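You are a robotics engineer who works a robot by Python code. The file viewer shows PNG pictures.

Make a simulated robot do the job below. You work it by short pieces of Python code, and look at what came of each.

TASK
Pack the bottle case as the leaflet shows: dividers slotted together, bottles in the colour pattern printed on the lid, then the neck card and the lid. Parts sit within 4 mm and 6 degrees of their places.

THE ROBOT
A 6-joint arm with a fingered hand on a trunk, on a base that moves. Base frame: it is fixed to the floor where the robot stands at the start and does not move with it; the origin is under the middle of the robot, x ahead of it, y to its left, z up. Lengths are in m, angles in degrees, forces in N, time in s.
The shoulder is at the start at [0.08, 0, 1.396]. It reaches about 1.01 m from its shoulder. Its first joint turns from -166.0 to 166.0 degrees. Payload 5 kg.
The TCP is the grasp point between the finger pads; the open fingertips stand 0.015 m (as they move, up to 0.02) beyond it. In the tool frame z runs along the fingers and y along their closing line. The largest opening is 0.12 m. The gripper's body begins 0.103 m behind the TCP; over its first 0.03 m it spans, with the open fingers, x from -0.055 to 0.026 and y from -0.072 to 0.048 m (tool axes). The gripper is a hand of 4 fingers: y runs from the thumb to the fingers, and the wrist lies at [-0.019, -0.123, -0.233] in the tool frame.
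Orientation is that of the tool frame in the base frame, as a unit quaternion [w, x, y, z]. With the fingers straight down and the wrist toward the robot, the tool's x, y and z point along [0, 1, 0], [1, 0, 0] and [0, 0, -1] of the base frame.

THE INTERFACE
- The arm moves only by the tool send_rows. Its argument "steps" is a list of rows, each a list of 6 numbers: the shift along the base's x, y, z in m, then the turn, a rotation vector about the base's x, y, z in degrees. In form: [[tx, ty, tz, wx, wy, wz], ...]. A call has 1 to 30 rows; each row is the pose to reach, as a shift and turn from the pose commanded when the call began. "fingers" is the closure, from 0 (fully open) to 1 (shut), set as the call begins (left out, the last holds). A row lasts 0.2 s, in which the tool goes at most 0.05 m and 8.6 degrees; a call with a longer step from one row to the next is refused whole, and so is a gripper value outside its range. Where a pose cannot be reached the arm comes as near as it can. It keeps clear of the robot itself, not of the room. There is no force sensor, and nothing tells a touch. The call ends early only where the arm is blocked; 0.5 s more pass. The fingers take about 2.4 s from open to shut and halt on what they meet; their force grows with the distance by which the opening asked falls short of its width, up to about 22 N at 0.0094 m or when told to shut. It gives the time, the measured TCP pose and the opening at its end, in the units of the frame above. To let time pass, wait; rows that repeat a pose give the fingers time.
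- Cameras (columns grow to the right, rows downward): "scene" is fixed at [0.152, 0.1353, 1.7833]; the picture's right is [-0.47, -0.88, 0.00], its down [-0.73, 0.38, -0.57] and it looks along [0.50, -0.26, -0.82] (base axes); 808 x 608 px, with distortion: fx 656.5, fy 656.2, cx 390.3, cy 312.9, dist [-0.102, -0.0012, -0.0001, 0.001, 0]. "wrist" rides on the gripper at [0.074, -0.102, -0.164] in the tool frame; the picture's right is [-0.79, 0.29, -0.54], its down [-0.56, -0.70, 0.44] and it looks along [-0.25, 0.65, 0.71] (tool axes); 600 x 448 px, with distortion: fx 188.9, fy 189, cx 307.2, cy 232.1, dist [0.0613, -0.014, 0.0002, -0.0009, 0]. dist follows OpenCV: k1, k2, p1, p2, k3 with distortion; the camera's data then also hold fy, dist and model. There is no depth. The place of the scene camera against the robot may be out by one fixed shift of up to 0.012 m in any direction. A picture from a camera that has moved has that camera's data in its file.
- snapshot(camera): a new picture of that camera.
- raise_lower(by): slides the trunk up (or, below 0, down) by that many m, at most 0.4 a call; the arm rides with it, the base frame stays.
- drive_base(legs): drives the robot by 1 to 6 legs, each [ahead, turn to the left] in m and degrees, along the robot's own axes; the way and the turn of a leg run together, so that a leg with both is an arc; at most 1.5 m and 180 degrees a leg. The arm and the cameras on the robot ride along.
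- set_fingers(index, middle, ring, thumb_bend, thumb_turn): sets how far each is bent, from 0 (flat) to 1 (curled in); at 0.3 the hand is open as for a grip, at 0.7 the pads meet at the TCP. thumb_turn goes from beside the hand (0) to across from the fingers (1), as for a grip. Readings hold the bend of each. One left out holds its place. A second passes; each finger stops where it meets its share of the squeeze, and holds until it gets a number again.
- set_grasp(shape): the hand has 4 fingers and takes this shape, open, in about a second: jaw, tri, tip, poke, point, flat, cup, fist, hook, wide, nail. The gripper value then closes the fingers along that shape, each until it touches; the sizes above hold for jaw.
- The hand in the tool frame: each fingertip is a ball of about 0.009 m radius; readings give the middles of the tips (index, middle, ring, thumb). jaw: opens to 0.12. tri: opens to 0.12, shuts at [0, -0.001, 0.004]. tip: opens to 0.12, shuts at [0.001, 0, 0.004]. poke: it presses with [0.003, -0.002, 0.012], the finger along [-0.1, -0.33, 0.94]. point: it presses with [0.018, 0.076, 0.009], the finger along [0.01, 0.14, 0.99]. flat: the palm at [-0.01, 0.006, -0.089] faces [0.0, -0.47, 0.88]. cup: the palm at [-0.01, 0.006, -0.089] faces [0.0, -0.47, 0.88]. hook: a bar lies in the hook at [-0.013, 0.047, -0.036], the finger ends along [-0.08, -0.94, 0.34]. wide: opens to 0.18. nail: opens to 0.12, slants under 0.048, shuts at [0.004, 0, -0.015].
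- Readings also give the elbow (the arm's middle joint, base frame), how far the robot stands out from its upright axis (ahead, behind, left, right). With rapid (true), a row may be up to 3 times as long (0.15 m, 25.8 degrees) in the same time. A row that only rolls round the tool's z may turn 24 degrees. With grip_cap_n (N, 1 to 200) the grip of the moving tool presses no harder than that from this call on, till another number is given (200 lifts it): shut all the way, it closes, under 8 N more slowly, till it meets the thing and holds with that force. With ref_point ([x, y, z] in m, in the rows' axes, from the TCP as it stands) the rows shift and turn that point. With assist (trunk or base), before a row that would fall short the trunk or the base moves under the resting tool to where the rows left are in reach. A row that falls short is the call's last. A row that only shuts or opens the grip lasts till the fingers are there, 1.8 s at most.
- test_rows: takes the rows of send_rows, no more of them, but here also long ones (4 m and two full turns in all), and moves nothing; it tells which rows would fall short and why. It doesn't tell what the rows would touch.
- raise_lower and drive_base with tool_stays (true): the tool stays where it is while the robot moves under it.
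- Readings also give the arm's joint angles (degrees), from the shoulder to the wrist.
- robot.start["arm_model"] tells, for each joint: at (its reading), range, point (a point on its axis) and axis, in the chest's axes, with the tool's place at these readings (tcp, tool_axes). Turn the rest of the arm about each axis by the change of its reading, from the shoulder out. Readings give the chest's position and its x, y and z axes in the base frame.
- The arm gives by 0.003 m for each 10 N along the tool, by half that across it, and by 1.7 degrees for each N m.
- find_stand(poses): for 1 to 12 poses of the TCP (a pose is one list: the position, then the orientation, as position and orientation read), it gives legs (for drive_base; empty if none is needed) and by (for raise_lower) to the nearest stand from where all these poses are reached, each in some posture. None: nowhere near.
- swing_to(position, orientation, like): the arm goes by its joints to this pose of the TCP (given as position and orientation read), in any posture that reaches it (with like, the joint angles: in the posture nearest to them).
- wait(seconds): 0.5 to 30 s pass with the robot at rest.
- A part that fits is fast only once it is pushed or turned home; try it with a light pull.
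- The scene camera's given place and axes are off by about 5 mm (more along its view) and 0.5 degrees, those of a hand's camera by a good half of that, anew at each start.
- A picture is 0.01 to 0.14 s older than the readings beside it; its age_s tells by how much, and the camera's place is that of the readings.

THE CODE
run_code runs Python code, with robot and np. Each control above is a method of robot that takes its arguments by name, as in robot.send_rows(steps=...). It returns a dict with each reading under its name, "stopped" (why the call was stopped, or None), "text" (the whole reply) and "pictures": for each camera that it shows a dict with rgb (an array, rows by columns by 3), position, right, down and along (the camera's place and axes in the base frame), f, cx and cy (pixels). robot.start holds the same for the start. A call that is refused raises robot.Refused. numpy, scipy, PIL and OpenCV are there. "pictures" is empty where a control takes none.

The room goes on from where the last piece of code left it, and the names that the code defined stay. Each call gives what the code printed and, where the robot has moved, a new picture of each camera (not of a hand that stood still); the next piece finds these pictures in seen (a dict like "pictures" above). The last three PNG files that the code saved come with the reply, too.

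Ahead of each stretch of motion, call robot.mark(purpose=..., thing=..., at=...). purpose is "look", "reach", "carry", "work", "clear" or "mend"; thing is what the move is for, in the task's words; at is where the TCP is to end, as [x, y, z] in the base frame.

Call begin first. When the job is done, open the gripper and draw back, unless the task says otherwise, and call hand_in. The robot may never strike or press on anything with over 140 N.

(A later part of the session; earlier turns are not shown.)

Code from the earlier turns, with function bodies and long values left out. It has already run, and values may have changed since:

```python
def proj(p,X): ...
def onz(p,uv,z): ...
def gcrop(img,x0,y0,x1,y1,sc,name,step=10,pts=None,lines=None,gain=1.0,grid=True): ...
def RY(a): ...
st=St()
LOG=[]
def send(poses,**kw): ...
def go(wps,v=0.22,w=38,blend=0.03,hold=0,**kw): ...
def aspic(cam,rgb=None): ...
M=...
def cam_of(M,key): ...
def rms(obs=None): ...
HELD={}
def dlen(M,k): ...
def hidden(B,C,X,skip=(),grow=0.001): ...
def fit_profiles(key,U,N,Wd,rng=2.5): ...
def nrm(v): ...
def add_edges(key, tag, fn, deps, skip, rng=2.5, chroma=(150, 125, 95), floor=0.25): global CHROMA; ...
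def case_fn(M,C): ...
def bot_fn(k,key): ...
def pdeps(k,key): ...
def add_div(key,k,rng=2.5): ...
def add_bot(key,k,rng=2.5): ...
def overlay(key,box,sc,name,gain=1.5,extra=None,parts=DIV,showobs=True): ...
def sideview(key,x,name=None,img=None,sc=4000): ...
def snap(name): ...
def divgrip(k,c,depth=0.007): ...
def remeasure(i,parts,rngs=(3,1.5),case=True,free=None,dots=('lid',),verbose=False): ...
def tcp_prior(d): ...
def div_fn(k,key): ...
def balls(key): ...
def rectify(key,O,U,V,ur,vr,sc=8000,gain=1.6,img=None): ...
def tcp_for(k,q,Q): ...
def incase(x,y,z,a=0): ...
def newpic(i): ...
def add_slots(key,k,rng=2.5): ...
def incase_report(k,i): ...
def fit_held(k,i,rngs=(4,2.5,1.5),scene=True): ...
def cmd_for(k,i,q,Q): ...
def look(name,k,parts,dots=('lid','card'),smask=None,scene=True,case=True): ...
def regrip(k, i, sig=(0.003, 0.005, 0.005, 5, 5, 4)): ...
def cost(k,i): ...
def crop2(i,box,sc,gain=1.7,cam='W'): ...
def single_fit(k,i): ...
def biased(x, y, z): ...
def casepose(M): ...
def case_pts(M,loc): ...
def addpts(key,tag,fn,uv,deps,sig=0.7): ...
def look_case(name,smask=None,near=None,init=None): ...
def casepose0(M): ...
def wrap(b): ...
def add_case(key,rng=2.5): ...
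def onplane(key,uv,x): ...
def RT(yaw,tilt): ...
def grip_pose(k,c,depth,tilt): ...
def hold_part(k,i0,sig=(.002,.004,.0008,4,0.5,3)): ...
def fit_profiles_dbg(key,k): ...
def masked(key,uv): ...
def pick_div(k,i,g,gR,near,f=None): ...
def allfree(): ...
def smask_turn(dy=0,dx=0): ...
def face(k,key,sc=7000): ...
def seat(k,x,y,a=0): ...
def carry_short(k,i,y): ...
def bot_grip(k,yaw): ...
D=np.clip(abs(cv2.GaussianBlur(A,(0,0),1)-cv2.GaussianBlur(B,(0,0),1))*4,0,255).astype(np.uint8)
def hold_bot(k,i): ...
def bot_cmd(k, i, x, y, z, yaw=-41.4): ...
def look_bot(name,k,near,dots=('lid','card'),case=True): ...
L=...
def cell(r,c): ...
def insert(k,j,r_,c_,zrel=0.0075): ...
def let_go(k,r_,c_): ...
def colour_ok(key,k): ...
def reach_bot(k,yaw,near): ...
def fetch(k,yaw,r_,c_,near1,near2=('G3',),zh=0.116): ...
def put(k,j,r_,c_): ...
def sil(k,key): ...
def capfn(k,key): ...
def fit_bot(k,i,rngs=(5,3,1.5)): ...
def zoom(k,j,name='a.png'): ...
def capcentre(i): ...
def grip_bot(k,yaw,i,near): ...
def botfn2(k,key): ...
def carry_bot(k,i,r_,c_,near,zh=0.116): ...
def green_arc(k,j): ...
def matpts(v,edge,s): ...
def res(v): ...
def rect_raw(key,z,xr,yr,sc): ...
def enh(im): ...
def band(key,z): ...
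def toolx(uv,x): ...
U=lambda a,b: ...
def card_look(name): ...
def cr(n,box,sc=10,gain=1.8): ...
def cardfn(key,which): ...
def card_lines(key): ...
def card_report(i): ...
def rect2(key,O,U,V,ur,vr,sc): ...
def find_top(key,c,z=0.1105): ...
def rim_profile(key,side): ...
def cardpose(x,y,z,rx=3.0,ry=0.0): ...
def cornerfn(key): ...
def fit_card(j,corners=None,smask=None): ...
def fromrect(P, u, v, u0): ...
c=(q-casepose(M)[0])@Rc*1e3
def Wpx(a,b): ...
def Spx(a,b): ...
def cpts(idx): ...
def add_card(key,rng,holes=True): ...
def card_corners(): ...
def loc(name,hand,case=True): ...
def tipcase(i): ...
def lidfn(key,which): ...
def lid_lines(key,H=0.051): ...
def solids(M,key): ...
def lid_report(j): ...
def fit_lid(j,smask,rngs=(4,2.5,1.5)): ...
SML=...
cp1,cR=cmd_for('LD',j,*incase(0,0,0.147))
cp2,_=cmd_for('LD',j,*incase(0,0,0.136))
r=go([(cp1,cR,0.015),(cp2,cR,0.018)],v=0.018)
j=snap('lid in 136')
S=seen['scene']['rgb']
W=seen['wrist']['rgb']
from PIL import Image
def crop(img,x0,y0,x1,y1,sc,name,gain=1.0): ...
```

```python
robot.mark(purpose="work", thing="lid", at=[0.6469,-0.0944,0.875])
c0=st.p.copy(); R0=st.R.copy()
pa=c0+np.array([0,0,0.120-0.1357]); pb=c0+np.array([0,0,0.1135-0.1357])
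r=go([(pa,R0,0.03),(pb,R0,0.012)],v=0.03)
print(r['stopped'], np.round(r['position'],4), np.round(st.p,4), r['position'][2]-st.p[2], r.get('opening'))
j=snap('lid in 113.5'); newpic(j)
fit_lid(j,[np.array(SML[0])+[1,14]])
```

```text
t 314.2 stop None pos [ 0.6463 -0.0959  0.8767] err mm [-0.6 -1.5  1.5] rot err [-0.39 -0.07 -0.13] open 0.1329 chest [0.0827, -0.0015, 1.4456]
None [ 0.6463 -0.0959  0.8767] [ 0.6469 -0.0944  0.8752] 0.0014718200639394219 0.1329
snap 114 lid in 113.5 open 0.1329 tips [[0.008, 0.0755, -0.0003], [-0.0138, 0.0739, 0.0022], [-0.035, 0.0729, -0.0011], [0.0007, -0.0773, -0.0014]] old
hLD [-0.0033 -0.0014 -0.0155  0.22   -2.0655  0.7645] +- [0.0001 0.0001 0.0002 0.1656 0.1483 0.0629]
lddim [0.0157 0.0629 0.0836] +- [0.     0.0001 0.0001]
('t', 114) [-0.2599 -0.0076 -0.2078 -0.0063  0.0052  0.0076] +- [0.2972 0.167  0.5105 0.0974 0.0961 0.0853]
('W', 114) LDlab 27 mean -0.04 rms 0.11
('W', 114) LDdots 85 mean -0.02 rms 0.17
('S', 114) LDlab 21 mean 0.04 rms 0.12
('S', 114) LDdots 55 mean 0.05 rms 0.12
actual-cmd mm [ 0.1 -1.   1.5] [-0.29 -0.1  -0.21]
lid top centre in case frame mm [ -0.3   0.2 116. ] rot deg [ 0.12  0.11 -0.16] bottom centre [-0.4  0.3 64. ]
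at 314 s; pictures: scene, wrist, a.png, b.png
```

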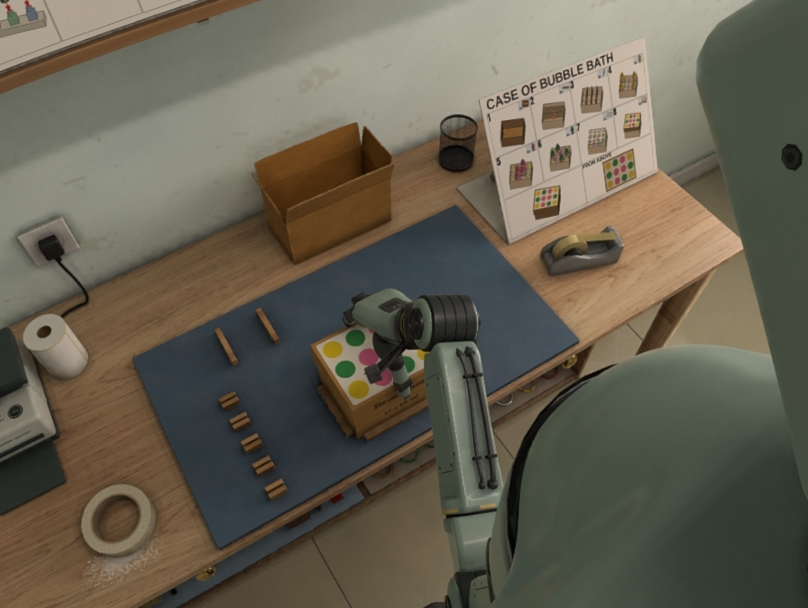

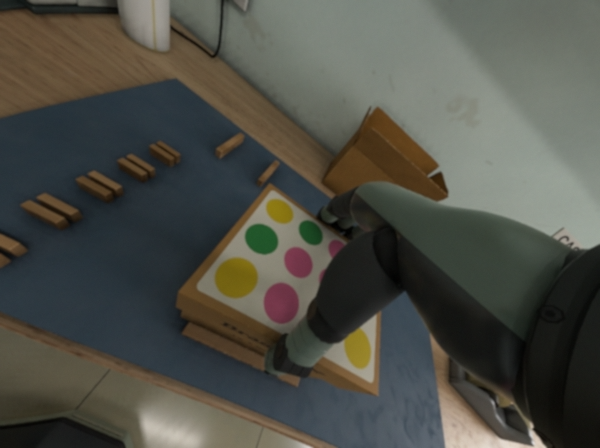

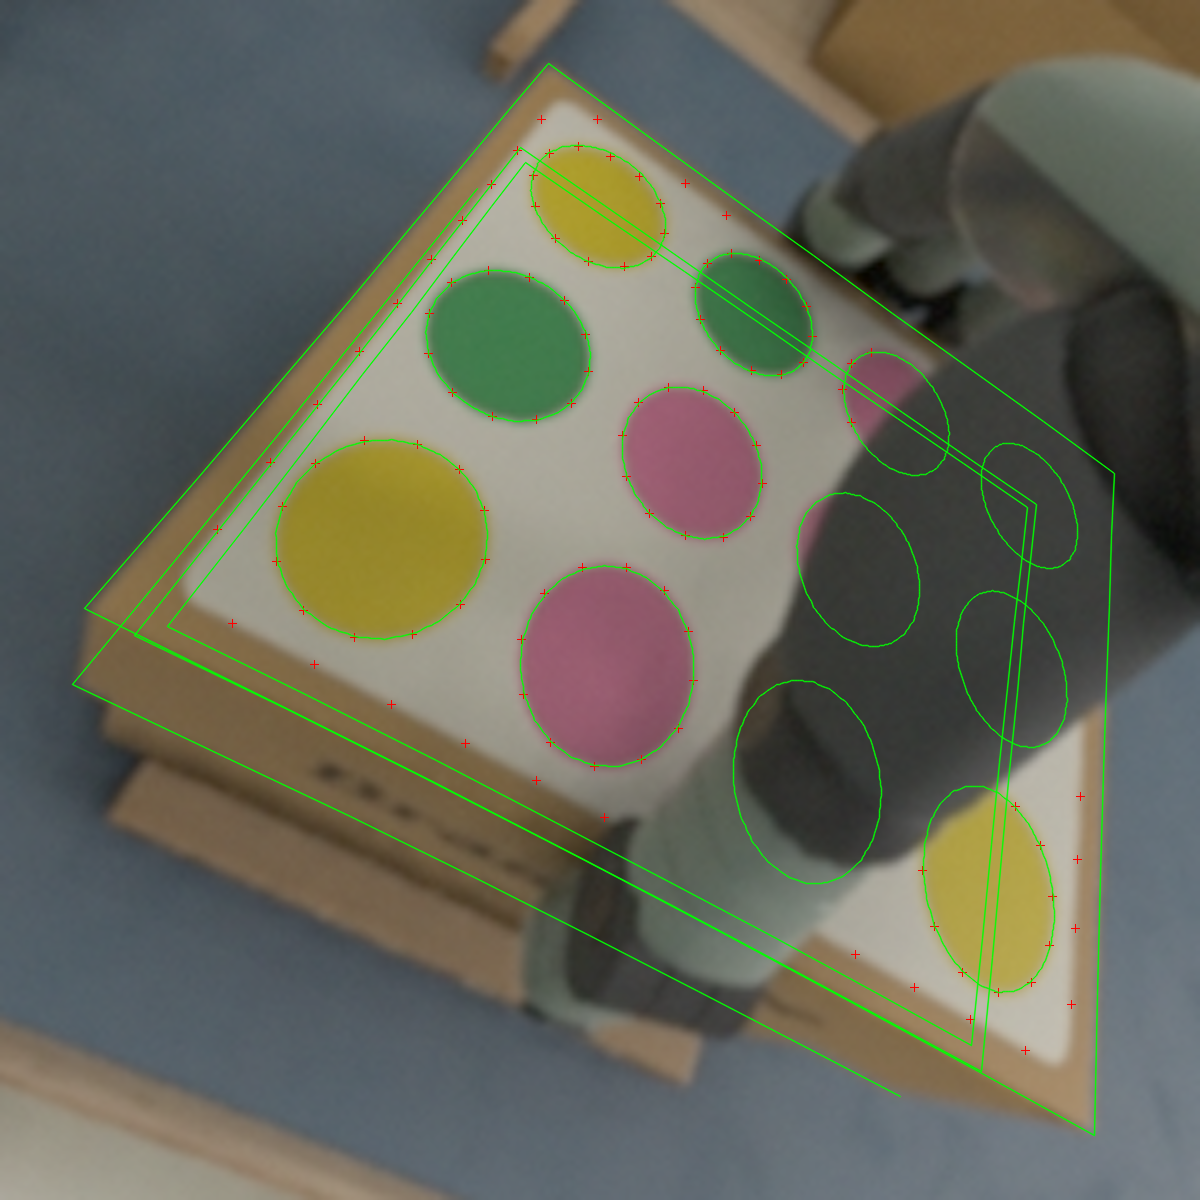

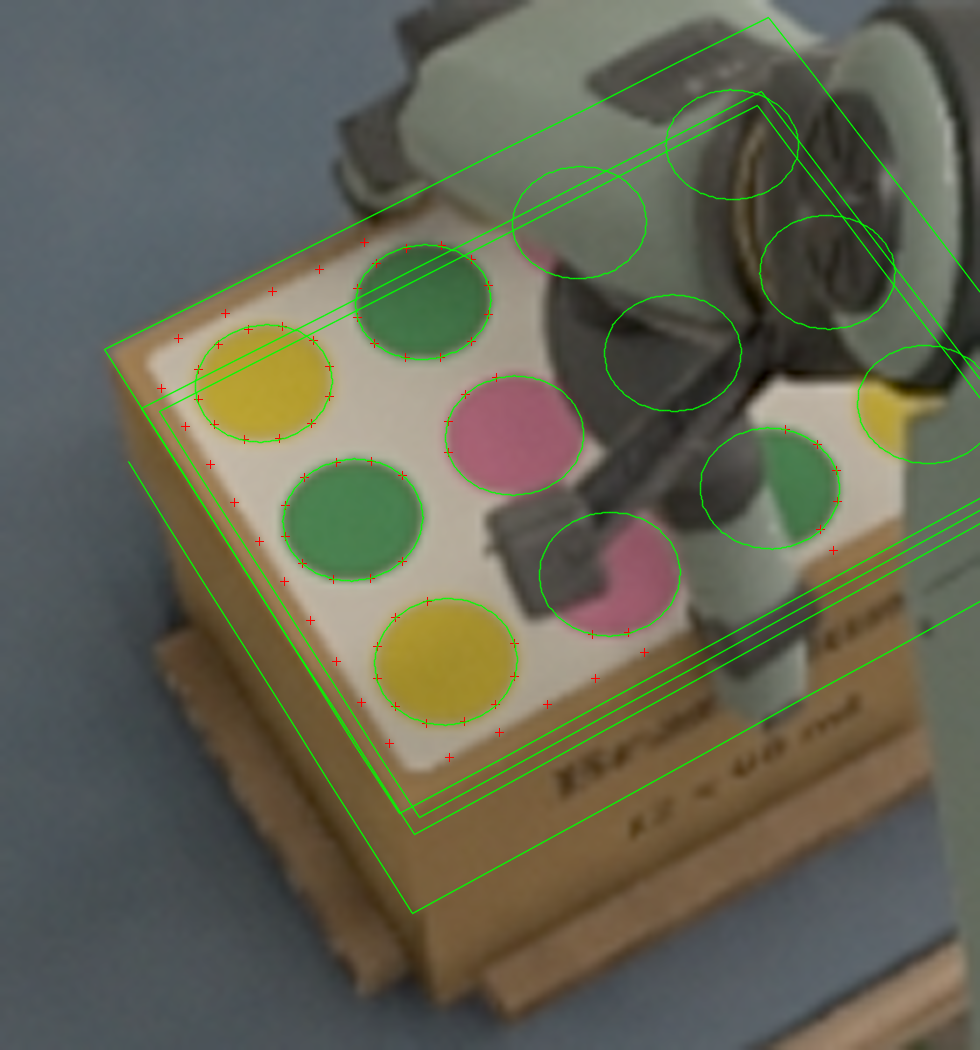

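```python
robot.mark(purpose="work", thing="lid", at=[0.6469,-0.0944,0.872])
r=go([(st.p+np.array([0,0,-0.0035]),st.R,0.012)],v=0.012)
print(r['stopped'], np.round(r['position'],4), np.round(st.p,4), r['position'][2]-st.p[2], r.get('opening'))
j=snap('lid pressed'); newpic(j)
fit_lid(j,[np.array(SML[0])+[1,14]])
```

```text
t 314.8 stop None pos [ 0.6464 -0.096   0.8762] err mm [-0.5 -1.6  4.5] rot err [-0.47 -0.15 -0.29] open 0.133 chest [0.082, 0.0005, 1.4463]
None [ 0.6464 -0.096   0.8762] [ 0.6469 -0.0944  0.8717] 0.0044718200639393135 0.133
snap 115 lid pressed open 0.133 tips [[0.008, 0.0755, -0.0003], [-0.0141, 0.0741, 0.0018], [-0.035, 0.0729, -0.0011], [0.0007, -0.0773, -0.0014]] old
hLD [-0.0033 -0.0014 -0.0158  0.3632 -1.9871  0.796 ] +- [0.0001 0.0001 0.0002 0.1645 0.1484 0.063 ]
lddim [0.0157 0.0628 0.0835] +- [0.     0.0001 0.0001]
('t', 115) [-0.2689  0.0882 -0.2438 -0.0124  0.0116  0.0306] +- [0.2969 0.1681 0.5106 0.0974 0.0961 0.0858]
('W', 115) LDlab 27 mean -0.04 rms 0.13
('W', 115) LDdots 85 mean -0.02 rms 0.17
('S', 115) LDlab 21 mean 0.06 rms 0.13
('S', 115) LDdots 55 mean 0.05 rms 0.12
actual-cmd mm [ 0.2 -1.1  4.5] [-0.36 -0.14 -0.27]
lid top centre in case frame mm [ -0.3   0.2 115.9] rot deg [ 0.12  0.22 -0.25] bottom centre [-0.5  0.3 63.9]
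at 315 s; pictures: scene, wrist, a.png, b.png
```

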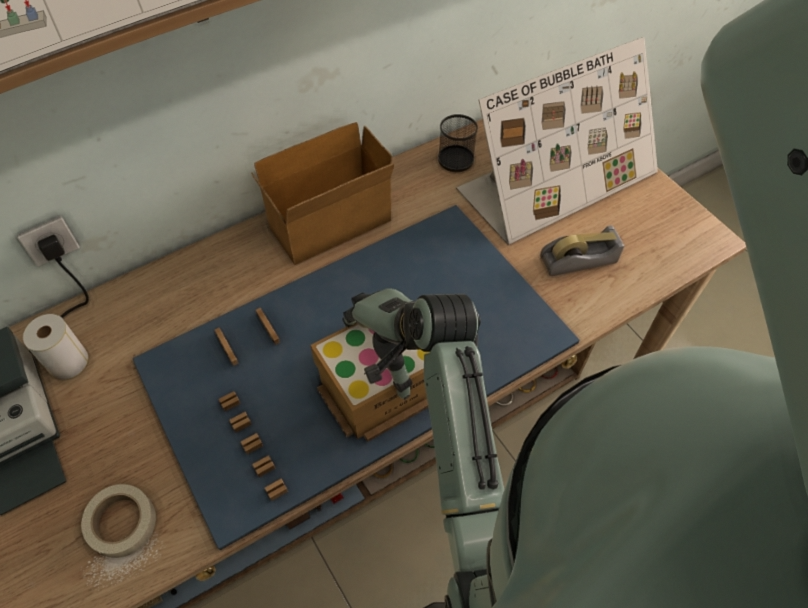

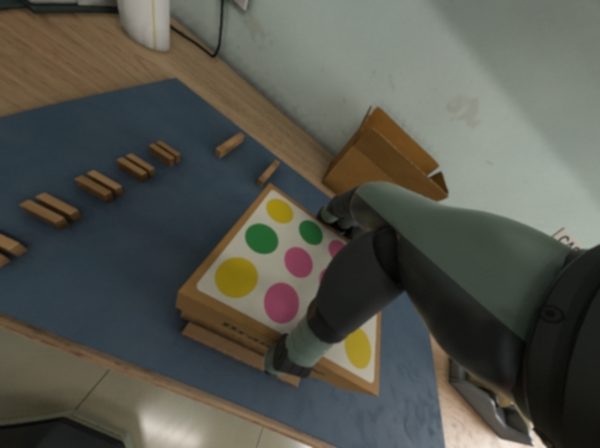

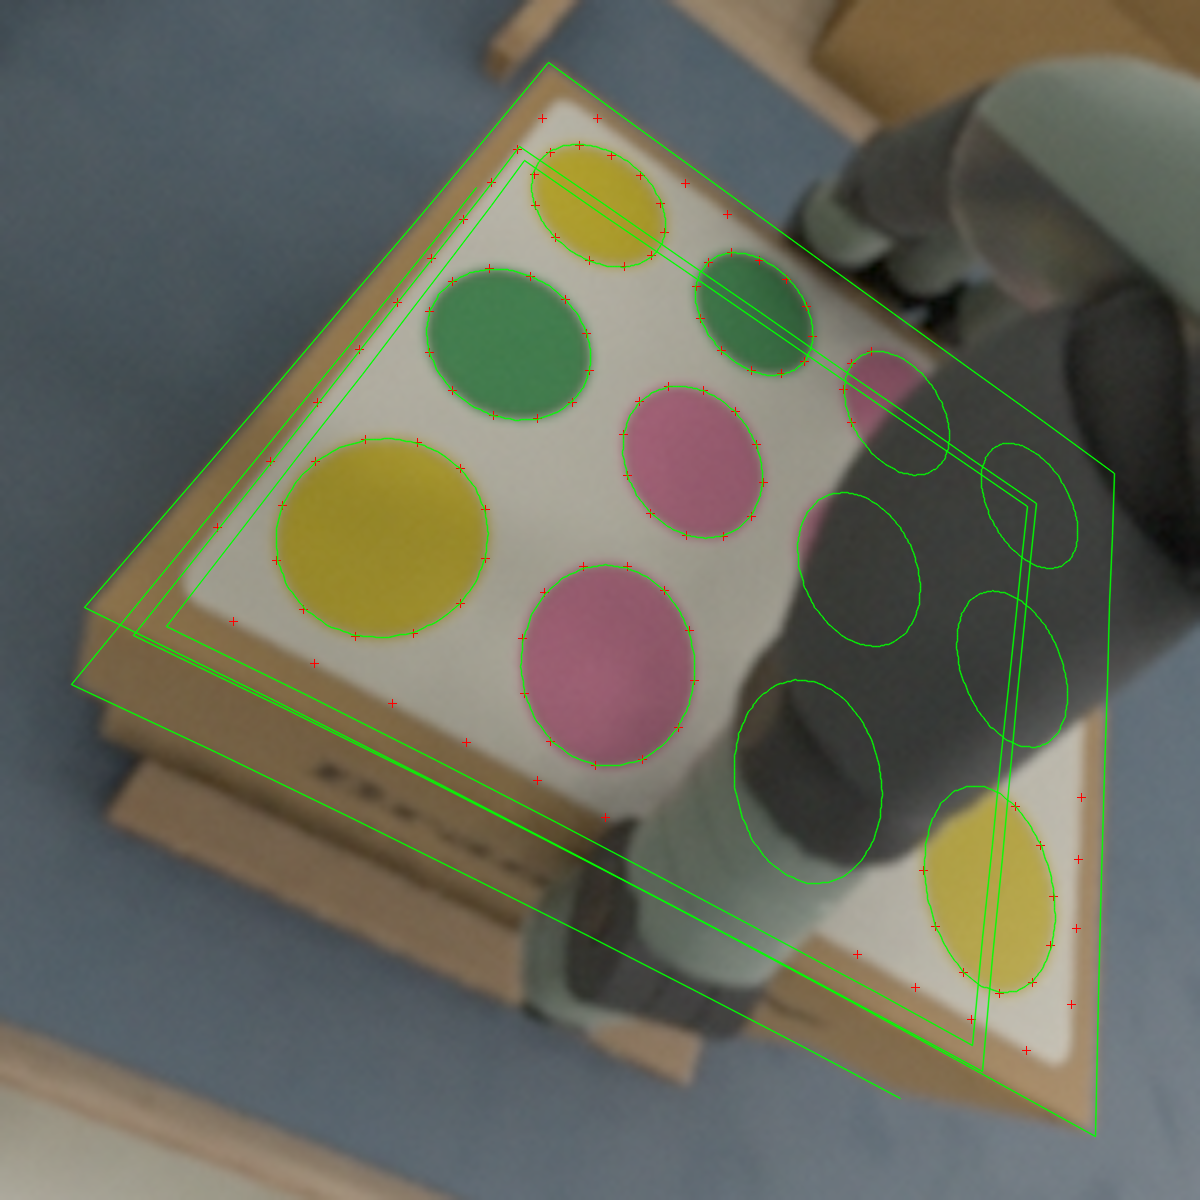

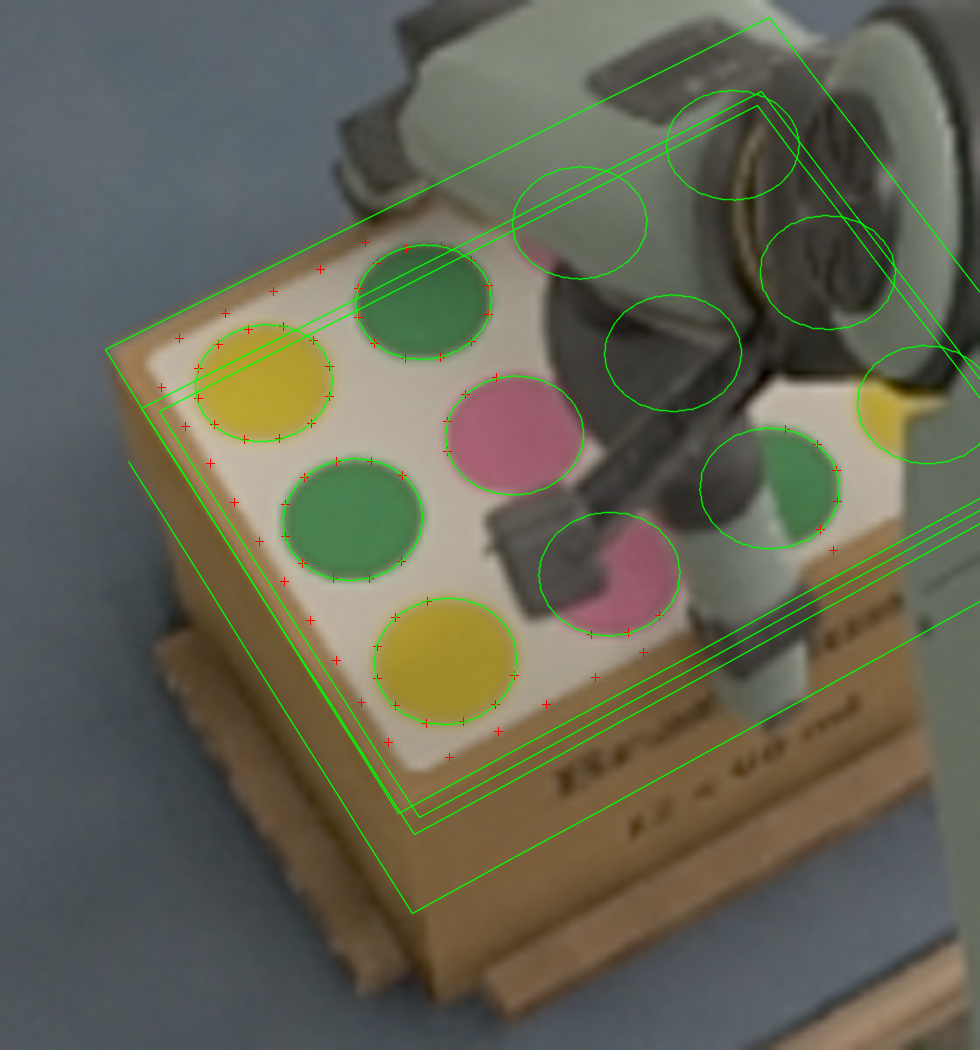

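```python
endp=np.array([0.54,0.12,1.04])
robot.mark(purpose="clear", thing="lid", at=endp.tolist())
p0=st.p+np.array([0,0,0.004])
r=send([(p0,st.R)]*3,fingers=0.0)
print(r['stopped'], np.round(r['position'],4), r.get('opening'))
if r['opening']<0.158:
    r=send([(p0,st.R)]*2)
    print('again',r['opening'])
if r['opening']>0.155:
    HELD['LD'][1]=len(LOG)
    R1=st.R.copy()
    r=go([(p0+np.array([0,0,0.05]),R1,0.09),(p0+np.array([-0.01,0.02,0.11]),R1,0.16),(endp,RY(4),0.2)],v=0.2)
    print(r['stopped'], np.round(r['position'],4), r.get('opening'))
    j=snap('clear'); newpic(j)
```

```text
t 315.9 stop None pos [ 0.6459 -0.095   0.8755] err mm [-1.  -0.6 -0.2] rot err [-0.07  0.11 -0.29] open 0.1512 chest [0.0824, 0.0004, 1.4443]
None [ 0.6459 -0.095   0.8755] 0.1512
t 316.5 stop None pos [ 0.6459 -0.095   0.8757] err mm [-1.  -0.6 -0. ] rot err [-0.07  0.11 -0.29] open 0.1791 chest [0.0824, 0.0006, 1.4443]
again 0.1791
t 319.4 stop None pos [0.5421 0.1217 1.0408] err mm [2.1 1.7 0.8] rot err [-0.07 -0.25  0.13] open 0.1792 chest [0.0825, 0.0006, 1.4443]
None [0.5421 0.1217 1.0408] 0.1792
snap 116 clear open 0.1792 tips [[0.0074, 0.0993, -0.0185], [-0.0143, 0.0985, -0.0174], [-0.0357, 0.0991, -0.0234], [0.0005, -0.0998, -0.0196]] old
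at 319 s; pictures: scene, wrist
```

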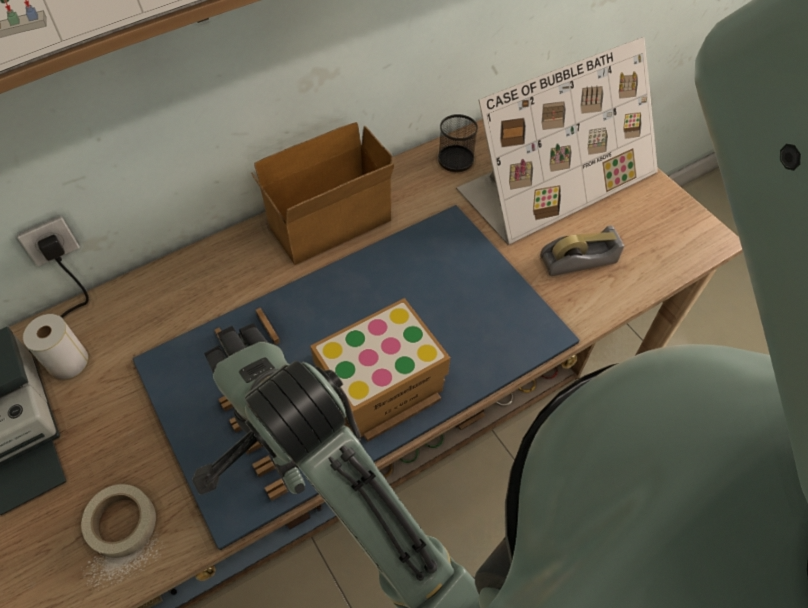

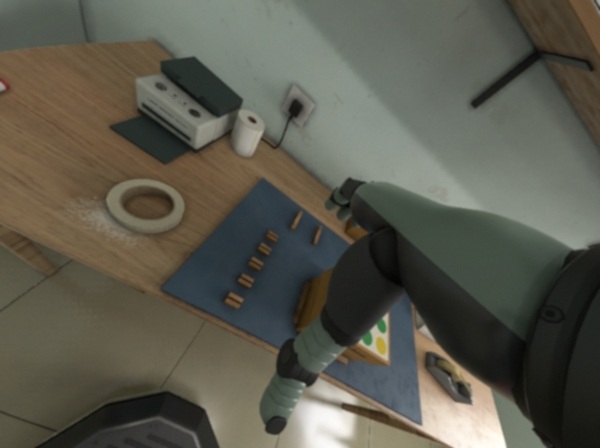

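```python
import cv2
S=seen['scene']['rgb']
def rgbof(i,c='S'):
    x=LOG[i][c]
    return x['rgb'] if isinstance(x,dict) else aspic(x)['rgb']
S115=rgbof(115); S0=robot.start['pictures']['scene']['rgb']
def dots(img,box):
    x0,y0,x1,y1=box
    hsv=cv2.cvtColor(img[y0:y1,x0:x1],cv2.COLOR_RGB2HSV).astype(int)
    out=[]
    for nm,m in (('Y',(hsv[...,0]>21)&(hsv[...,0]<32)&(hsv[...,1]>150)&(hsv[...,2]>130)),('G',(hsv[...,0]>50)&(hsv[...,0]<85)&(hsv[...,1]>90)),('P',(hsv[...,0]>160)&(hsv[...,1]>70))):
        n,l,stt,c=cv2.connectedComponentsWithStats(m.astype(np.uint8))
        out+=[(nm,np.round(c[i]+[x0,y0],2).tolist(),int(stt[i,4])) for i in range(1,n) if stt[i,4]>150]
    return out
print(dots(S,(305,295,455,415))); print(dots(S115,(305,295,455,415)))
P,Q=incase(0,0,0.116)
def f(M_,*a): pass
crop(S,295,285,465,450,6,'a.png',1.5)
crop(S,470,30,670,250,5,'b.png',1.3)
Image.fromarray(np.hstack([S0,S])).save('c.png')
```

```text
[('Y', [398.83, 315.67], 218), ('Y', [332.1, 349.84], 240), ('Y', [426.68, 352.66], 243), ('Y', [358.05, 389.6], 272), ('G', [412.5, 333.97], 224), ('G', [354.72, 338.31], 229), ('G', [404.24, 364.75], 251), ('G', [344.89, 369.35], 252), ('P', [377.07, 326.83], 243), ('P', [390.44, 345.48], 255), ('P', [367.92, 357.23], 262), ('P', [381.46, 377.05], 279)]
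[('Y', [332.22, 349.32], 241), ('G', [354.99, 337.62], 234), ('G', [345.01, 368.67], 251), ('P', [368.35, 356.81], 266), ('P', [384.28, 377.74], 174)]
at 319 s; pictures: a.png, b.png, c.png
```

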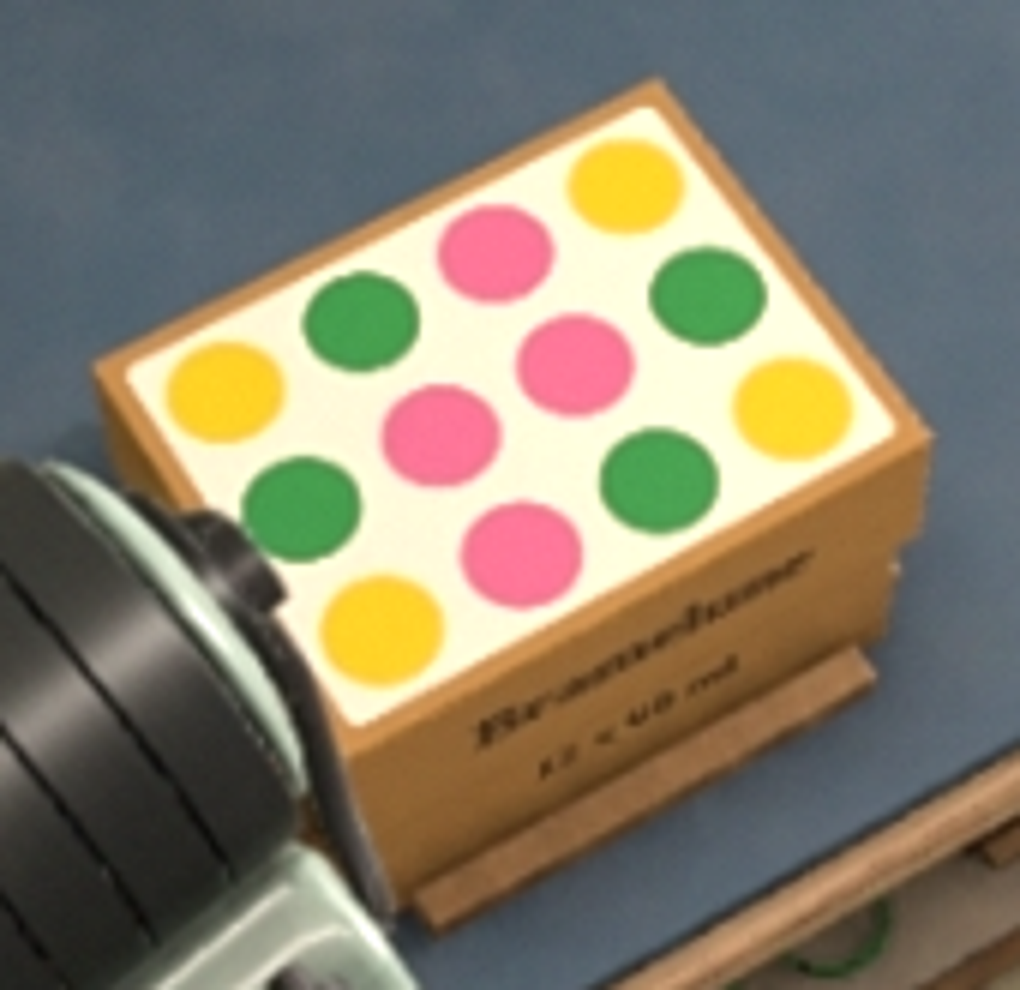

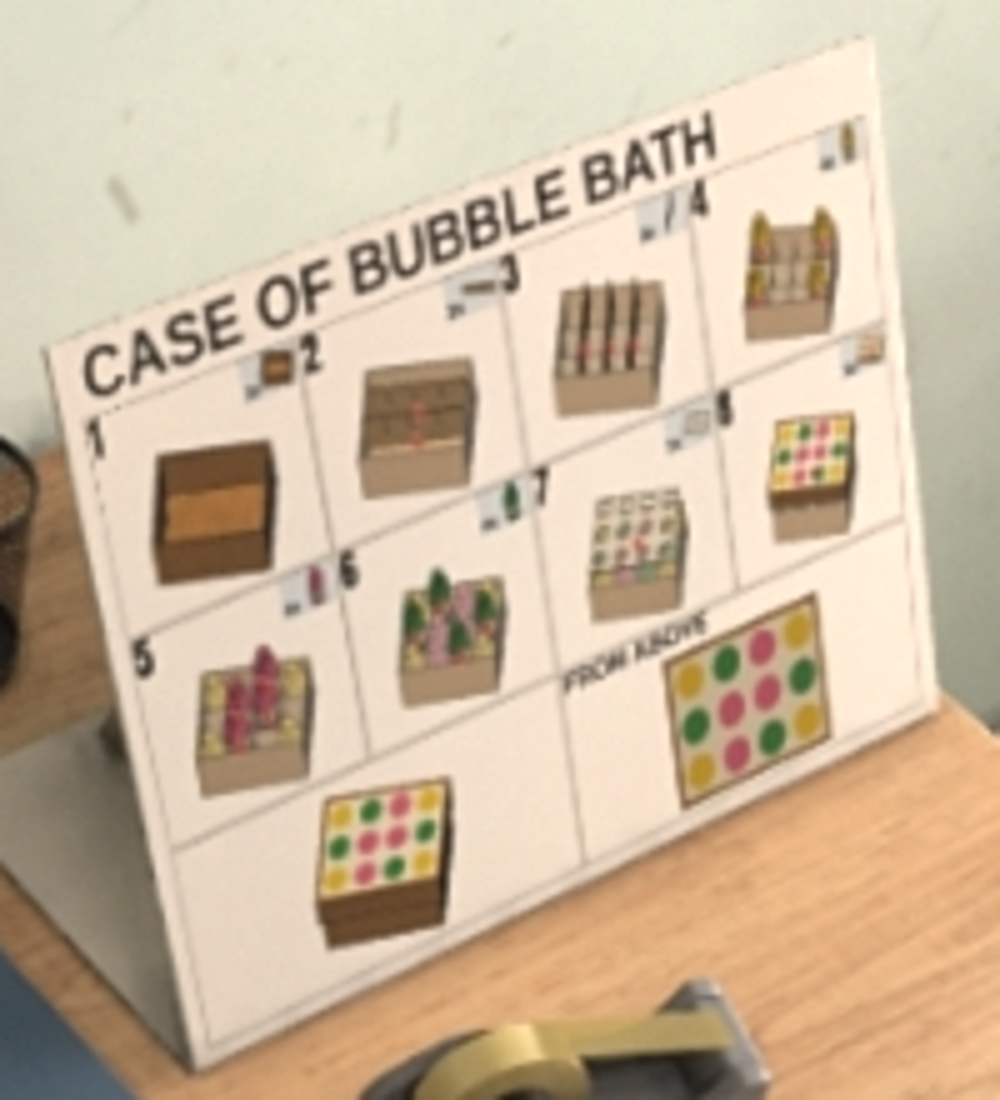

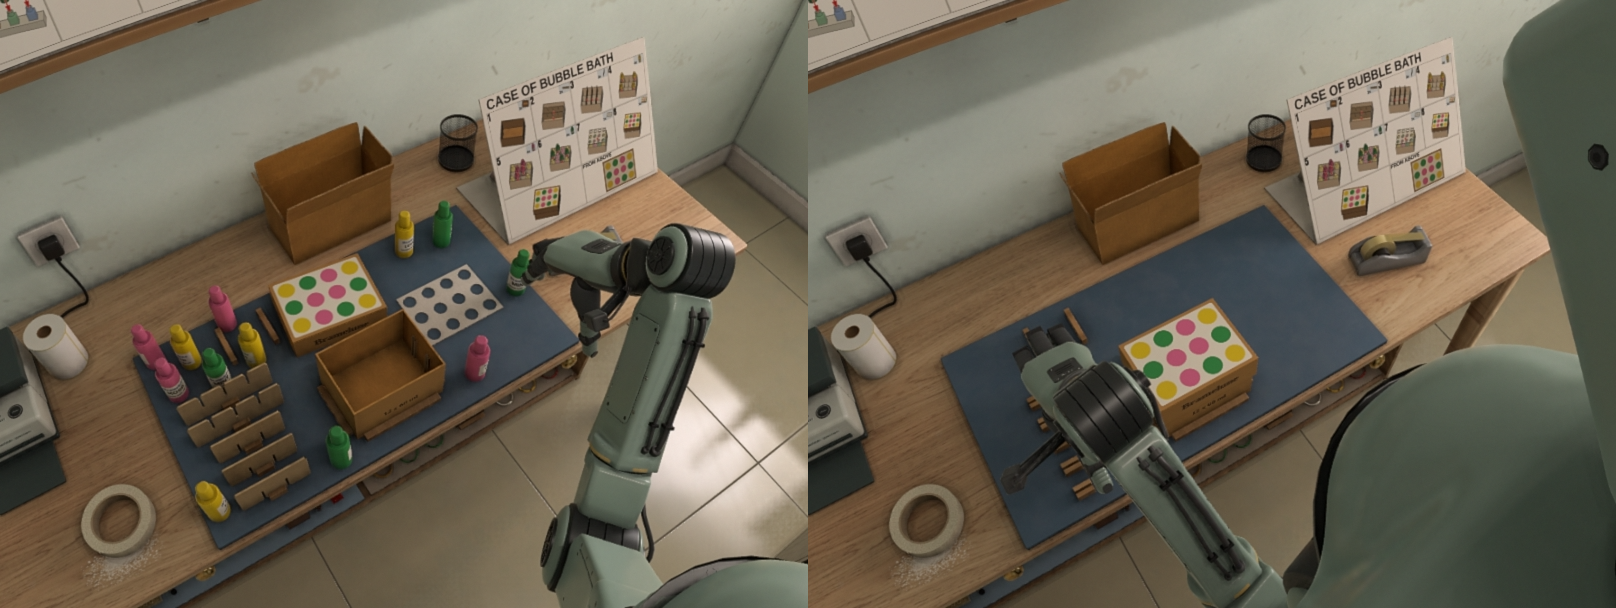

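```python
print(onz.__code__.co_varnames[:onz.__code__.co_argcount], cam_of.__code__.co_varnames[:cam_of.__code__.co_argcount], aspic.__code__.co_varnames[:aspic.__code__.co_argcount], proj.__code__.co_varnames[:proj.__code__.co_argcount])
try:
    cam=cam_of(M,('S',116))
    pic=aspic(cam) if aspic.__code__.co_argcount==1 else aspic(M,('S',116))
except Exception as e:
    print('e',e); pic=aspic(M,('S',116))
D=dots(S,(305,295,455,415))
cpos,cRm=incase(0,0,0)
try:
    pts=np.array([onz(pic,d[1],cpos[2]+0.116) for d in D])
except Exception as e:
    print('e2',e); pts=np.array([onz(pic,d[1][0],d[1][1],cpos[2]+0.116) for d in D])
L=(pts-cpos)@cRm
print(np.round(L*1000,1)); c=L.mean(0); print('centre mm',np.round(c*1000,2))
u,s,vt=np.linalg.svd((L-c)[:,:2]); print('yaw',np.degrees(np.arctan(vt[0][0]/vt[0][1])))
```

```text
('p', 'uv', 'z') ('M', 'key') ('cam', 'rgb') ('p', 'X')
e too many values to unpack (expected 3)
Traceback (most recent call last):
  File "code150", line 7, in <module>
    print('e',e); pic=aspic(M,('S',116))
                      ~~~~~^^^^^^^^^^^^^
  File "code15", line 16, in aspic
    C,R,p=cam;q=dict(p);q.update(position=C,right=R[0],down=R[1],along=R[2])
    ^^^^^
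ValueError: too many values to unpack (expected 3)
at 319 s; pictures: none, as the robot has not moved
```

```python
cam=cam_of(M,('S',116)); print(type(cam), len(cam))
pic=cam if isinstance(cam,dict) else aspic(cam,S)
D=dots(S,(305,295,455,415))
cpos,cRm=incase(0,0,0)
pts=np.array([np.ravel(onz(pic,np.array(d[1]),cpos[2]+0.116)) for d in D])
L=(pts-cpos)@cRm
print([d[0] for d in D]); print(np.round(L*1000,1)); c=L.mean(0); print('centre mm',np.round(c*1000,2))
u,s,vt=np.linalg.svd((L-c)[:,:2]); print('yaw',np.degrees(np.arctan(vt[0][0]/vt[0][1])))
```

```text
<class 'tuple'> 3
Traceback (most recent call last):
  File "code151", line 3, in <module>
    pic=cam if isinstance(cam,dict) else aspic(cam,S)
                                         ~~~~~^^^^^^^
  File "code15", line 16, in aspic
    C,R,p=cam;q=dict(p);q.update(position=C,right=R[0],down=R[1],along=R[2])
                ~~~~^^^
ValueError: dictionary update sequence element #0 has length 808; 2 is required
at 319 s; pictures: none, as the robot has not moved
```

```python
print([type(x) for x in cam],[np.shape(x) if not isinstance(x,dict) else list(x) for x in cam])
C,Rm,p=cam
q=dict(p) if isinstance(p,dict) else dict(seen['scene'])
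q.update(position=C,right=Rm[0],down=Rm[1],along=Rm[2])
D=dots(S,(305,295,455,415))
cpos,cRm=incase(0,0,0)
pts=np.array([np.ravel(onz(q,np.array(d[1]),cpos[2]+0.116)) for d in D])
L=(pts-cpos)@cRm
print([d[0] for d in D]); print(np.round(L*1000,1)); c=L.mean(0); print('centre mm',np.round(c*1000,2))
u,s,vt=np.linalg.svd((L-c)[:,:2]); print('yaw',np.degrees(np.arctan(vt[0][0]/vt[0][1])))
```

```text
[<class 'numpy.ndarray'>, <class 'numpy.ndarray'>, <class 'numpy.ndarray'>] [(3,), (3, 3), (608, 808, 3)]
['Y', 'Y', 'Y', 'Y', 'G', 'G', 'G', 'G', 'P', 'P', 'P', 'P']
[[ 40.7 -61.8 116. ]
 [ 40.9  63.8 116. ]
 [-43.  -62.  116. ]
 [-42.9  64.  116. ]
 [ -1.4 -61.8 116. ]
 [ 40.8  22.1 116. ]
 [-43.  -19.8 116. ]
 [ -1.   63.8 116. ]
 [ 40.8 -20.  116. ]
 [ -1.2 -19.9 116. ]
 [ -1.   21.9 116. ]
 [-43.   22.  116. ]]
centre mm [ -1.11   1.04 116.  ]
yaw 0.19012993220333044
at 319 s; pictures: none, as the robot has not moved
```

Request:
hand_in()

```text
Handed in.
```

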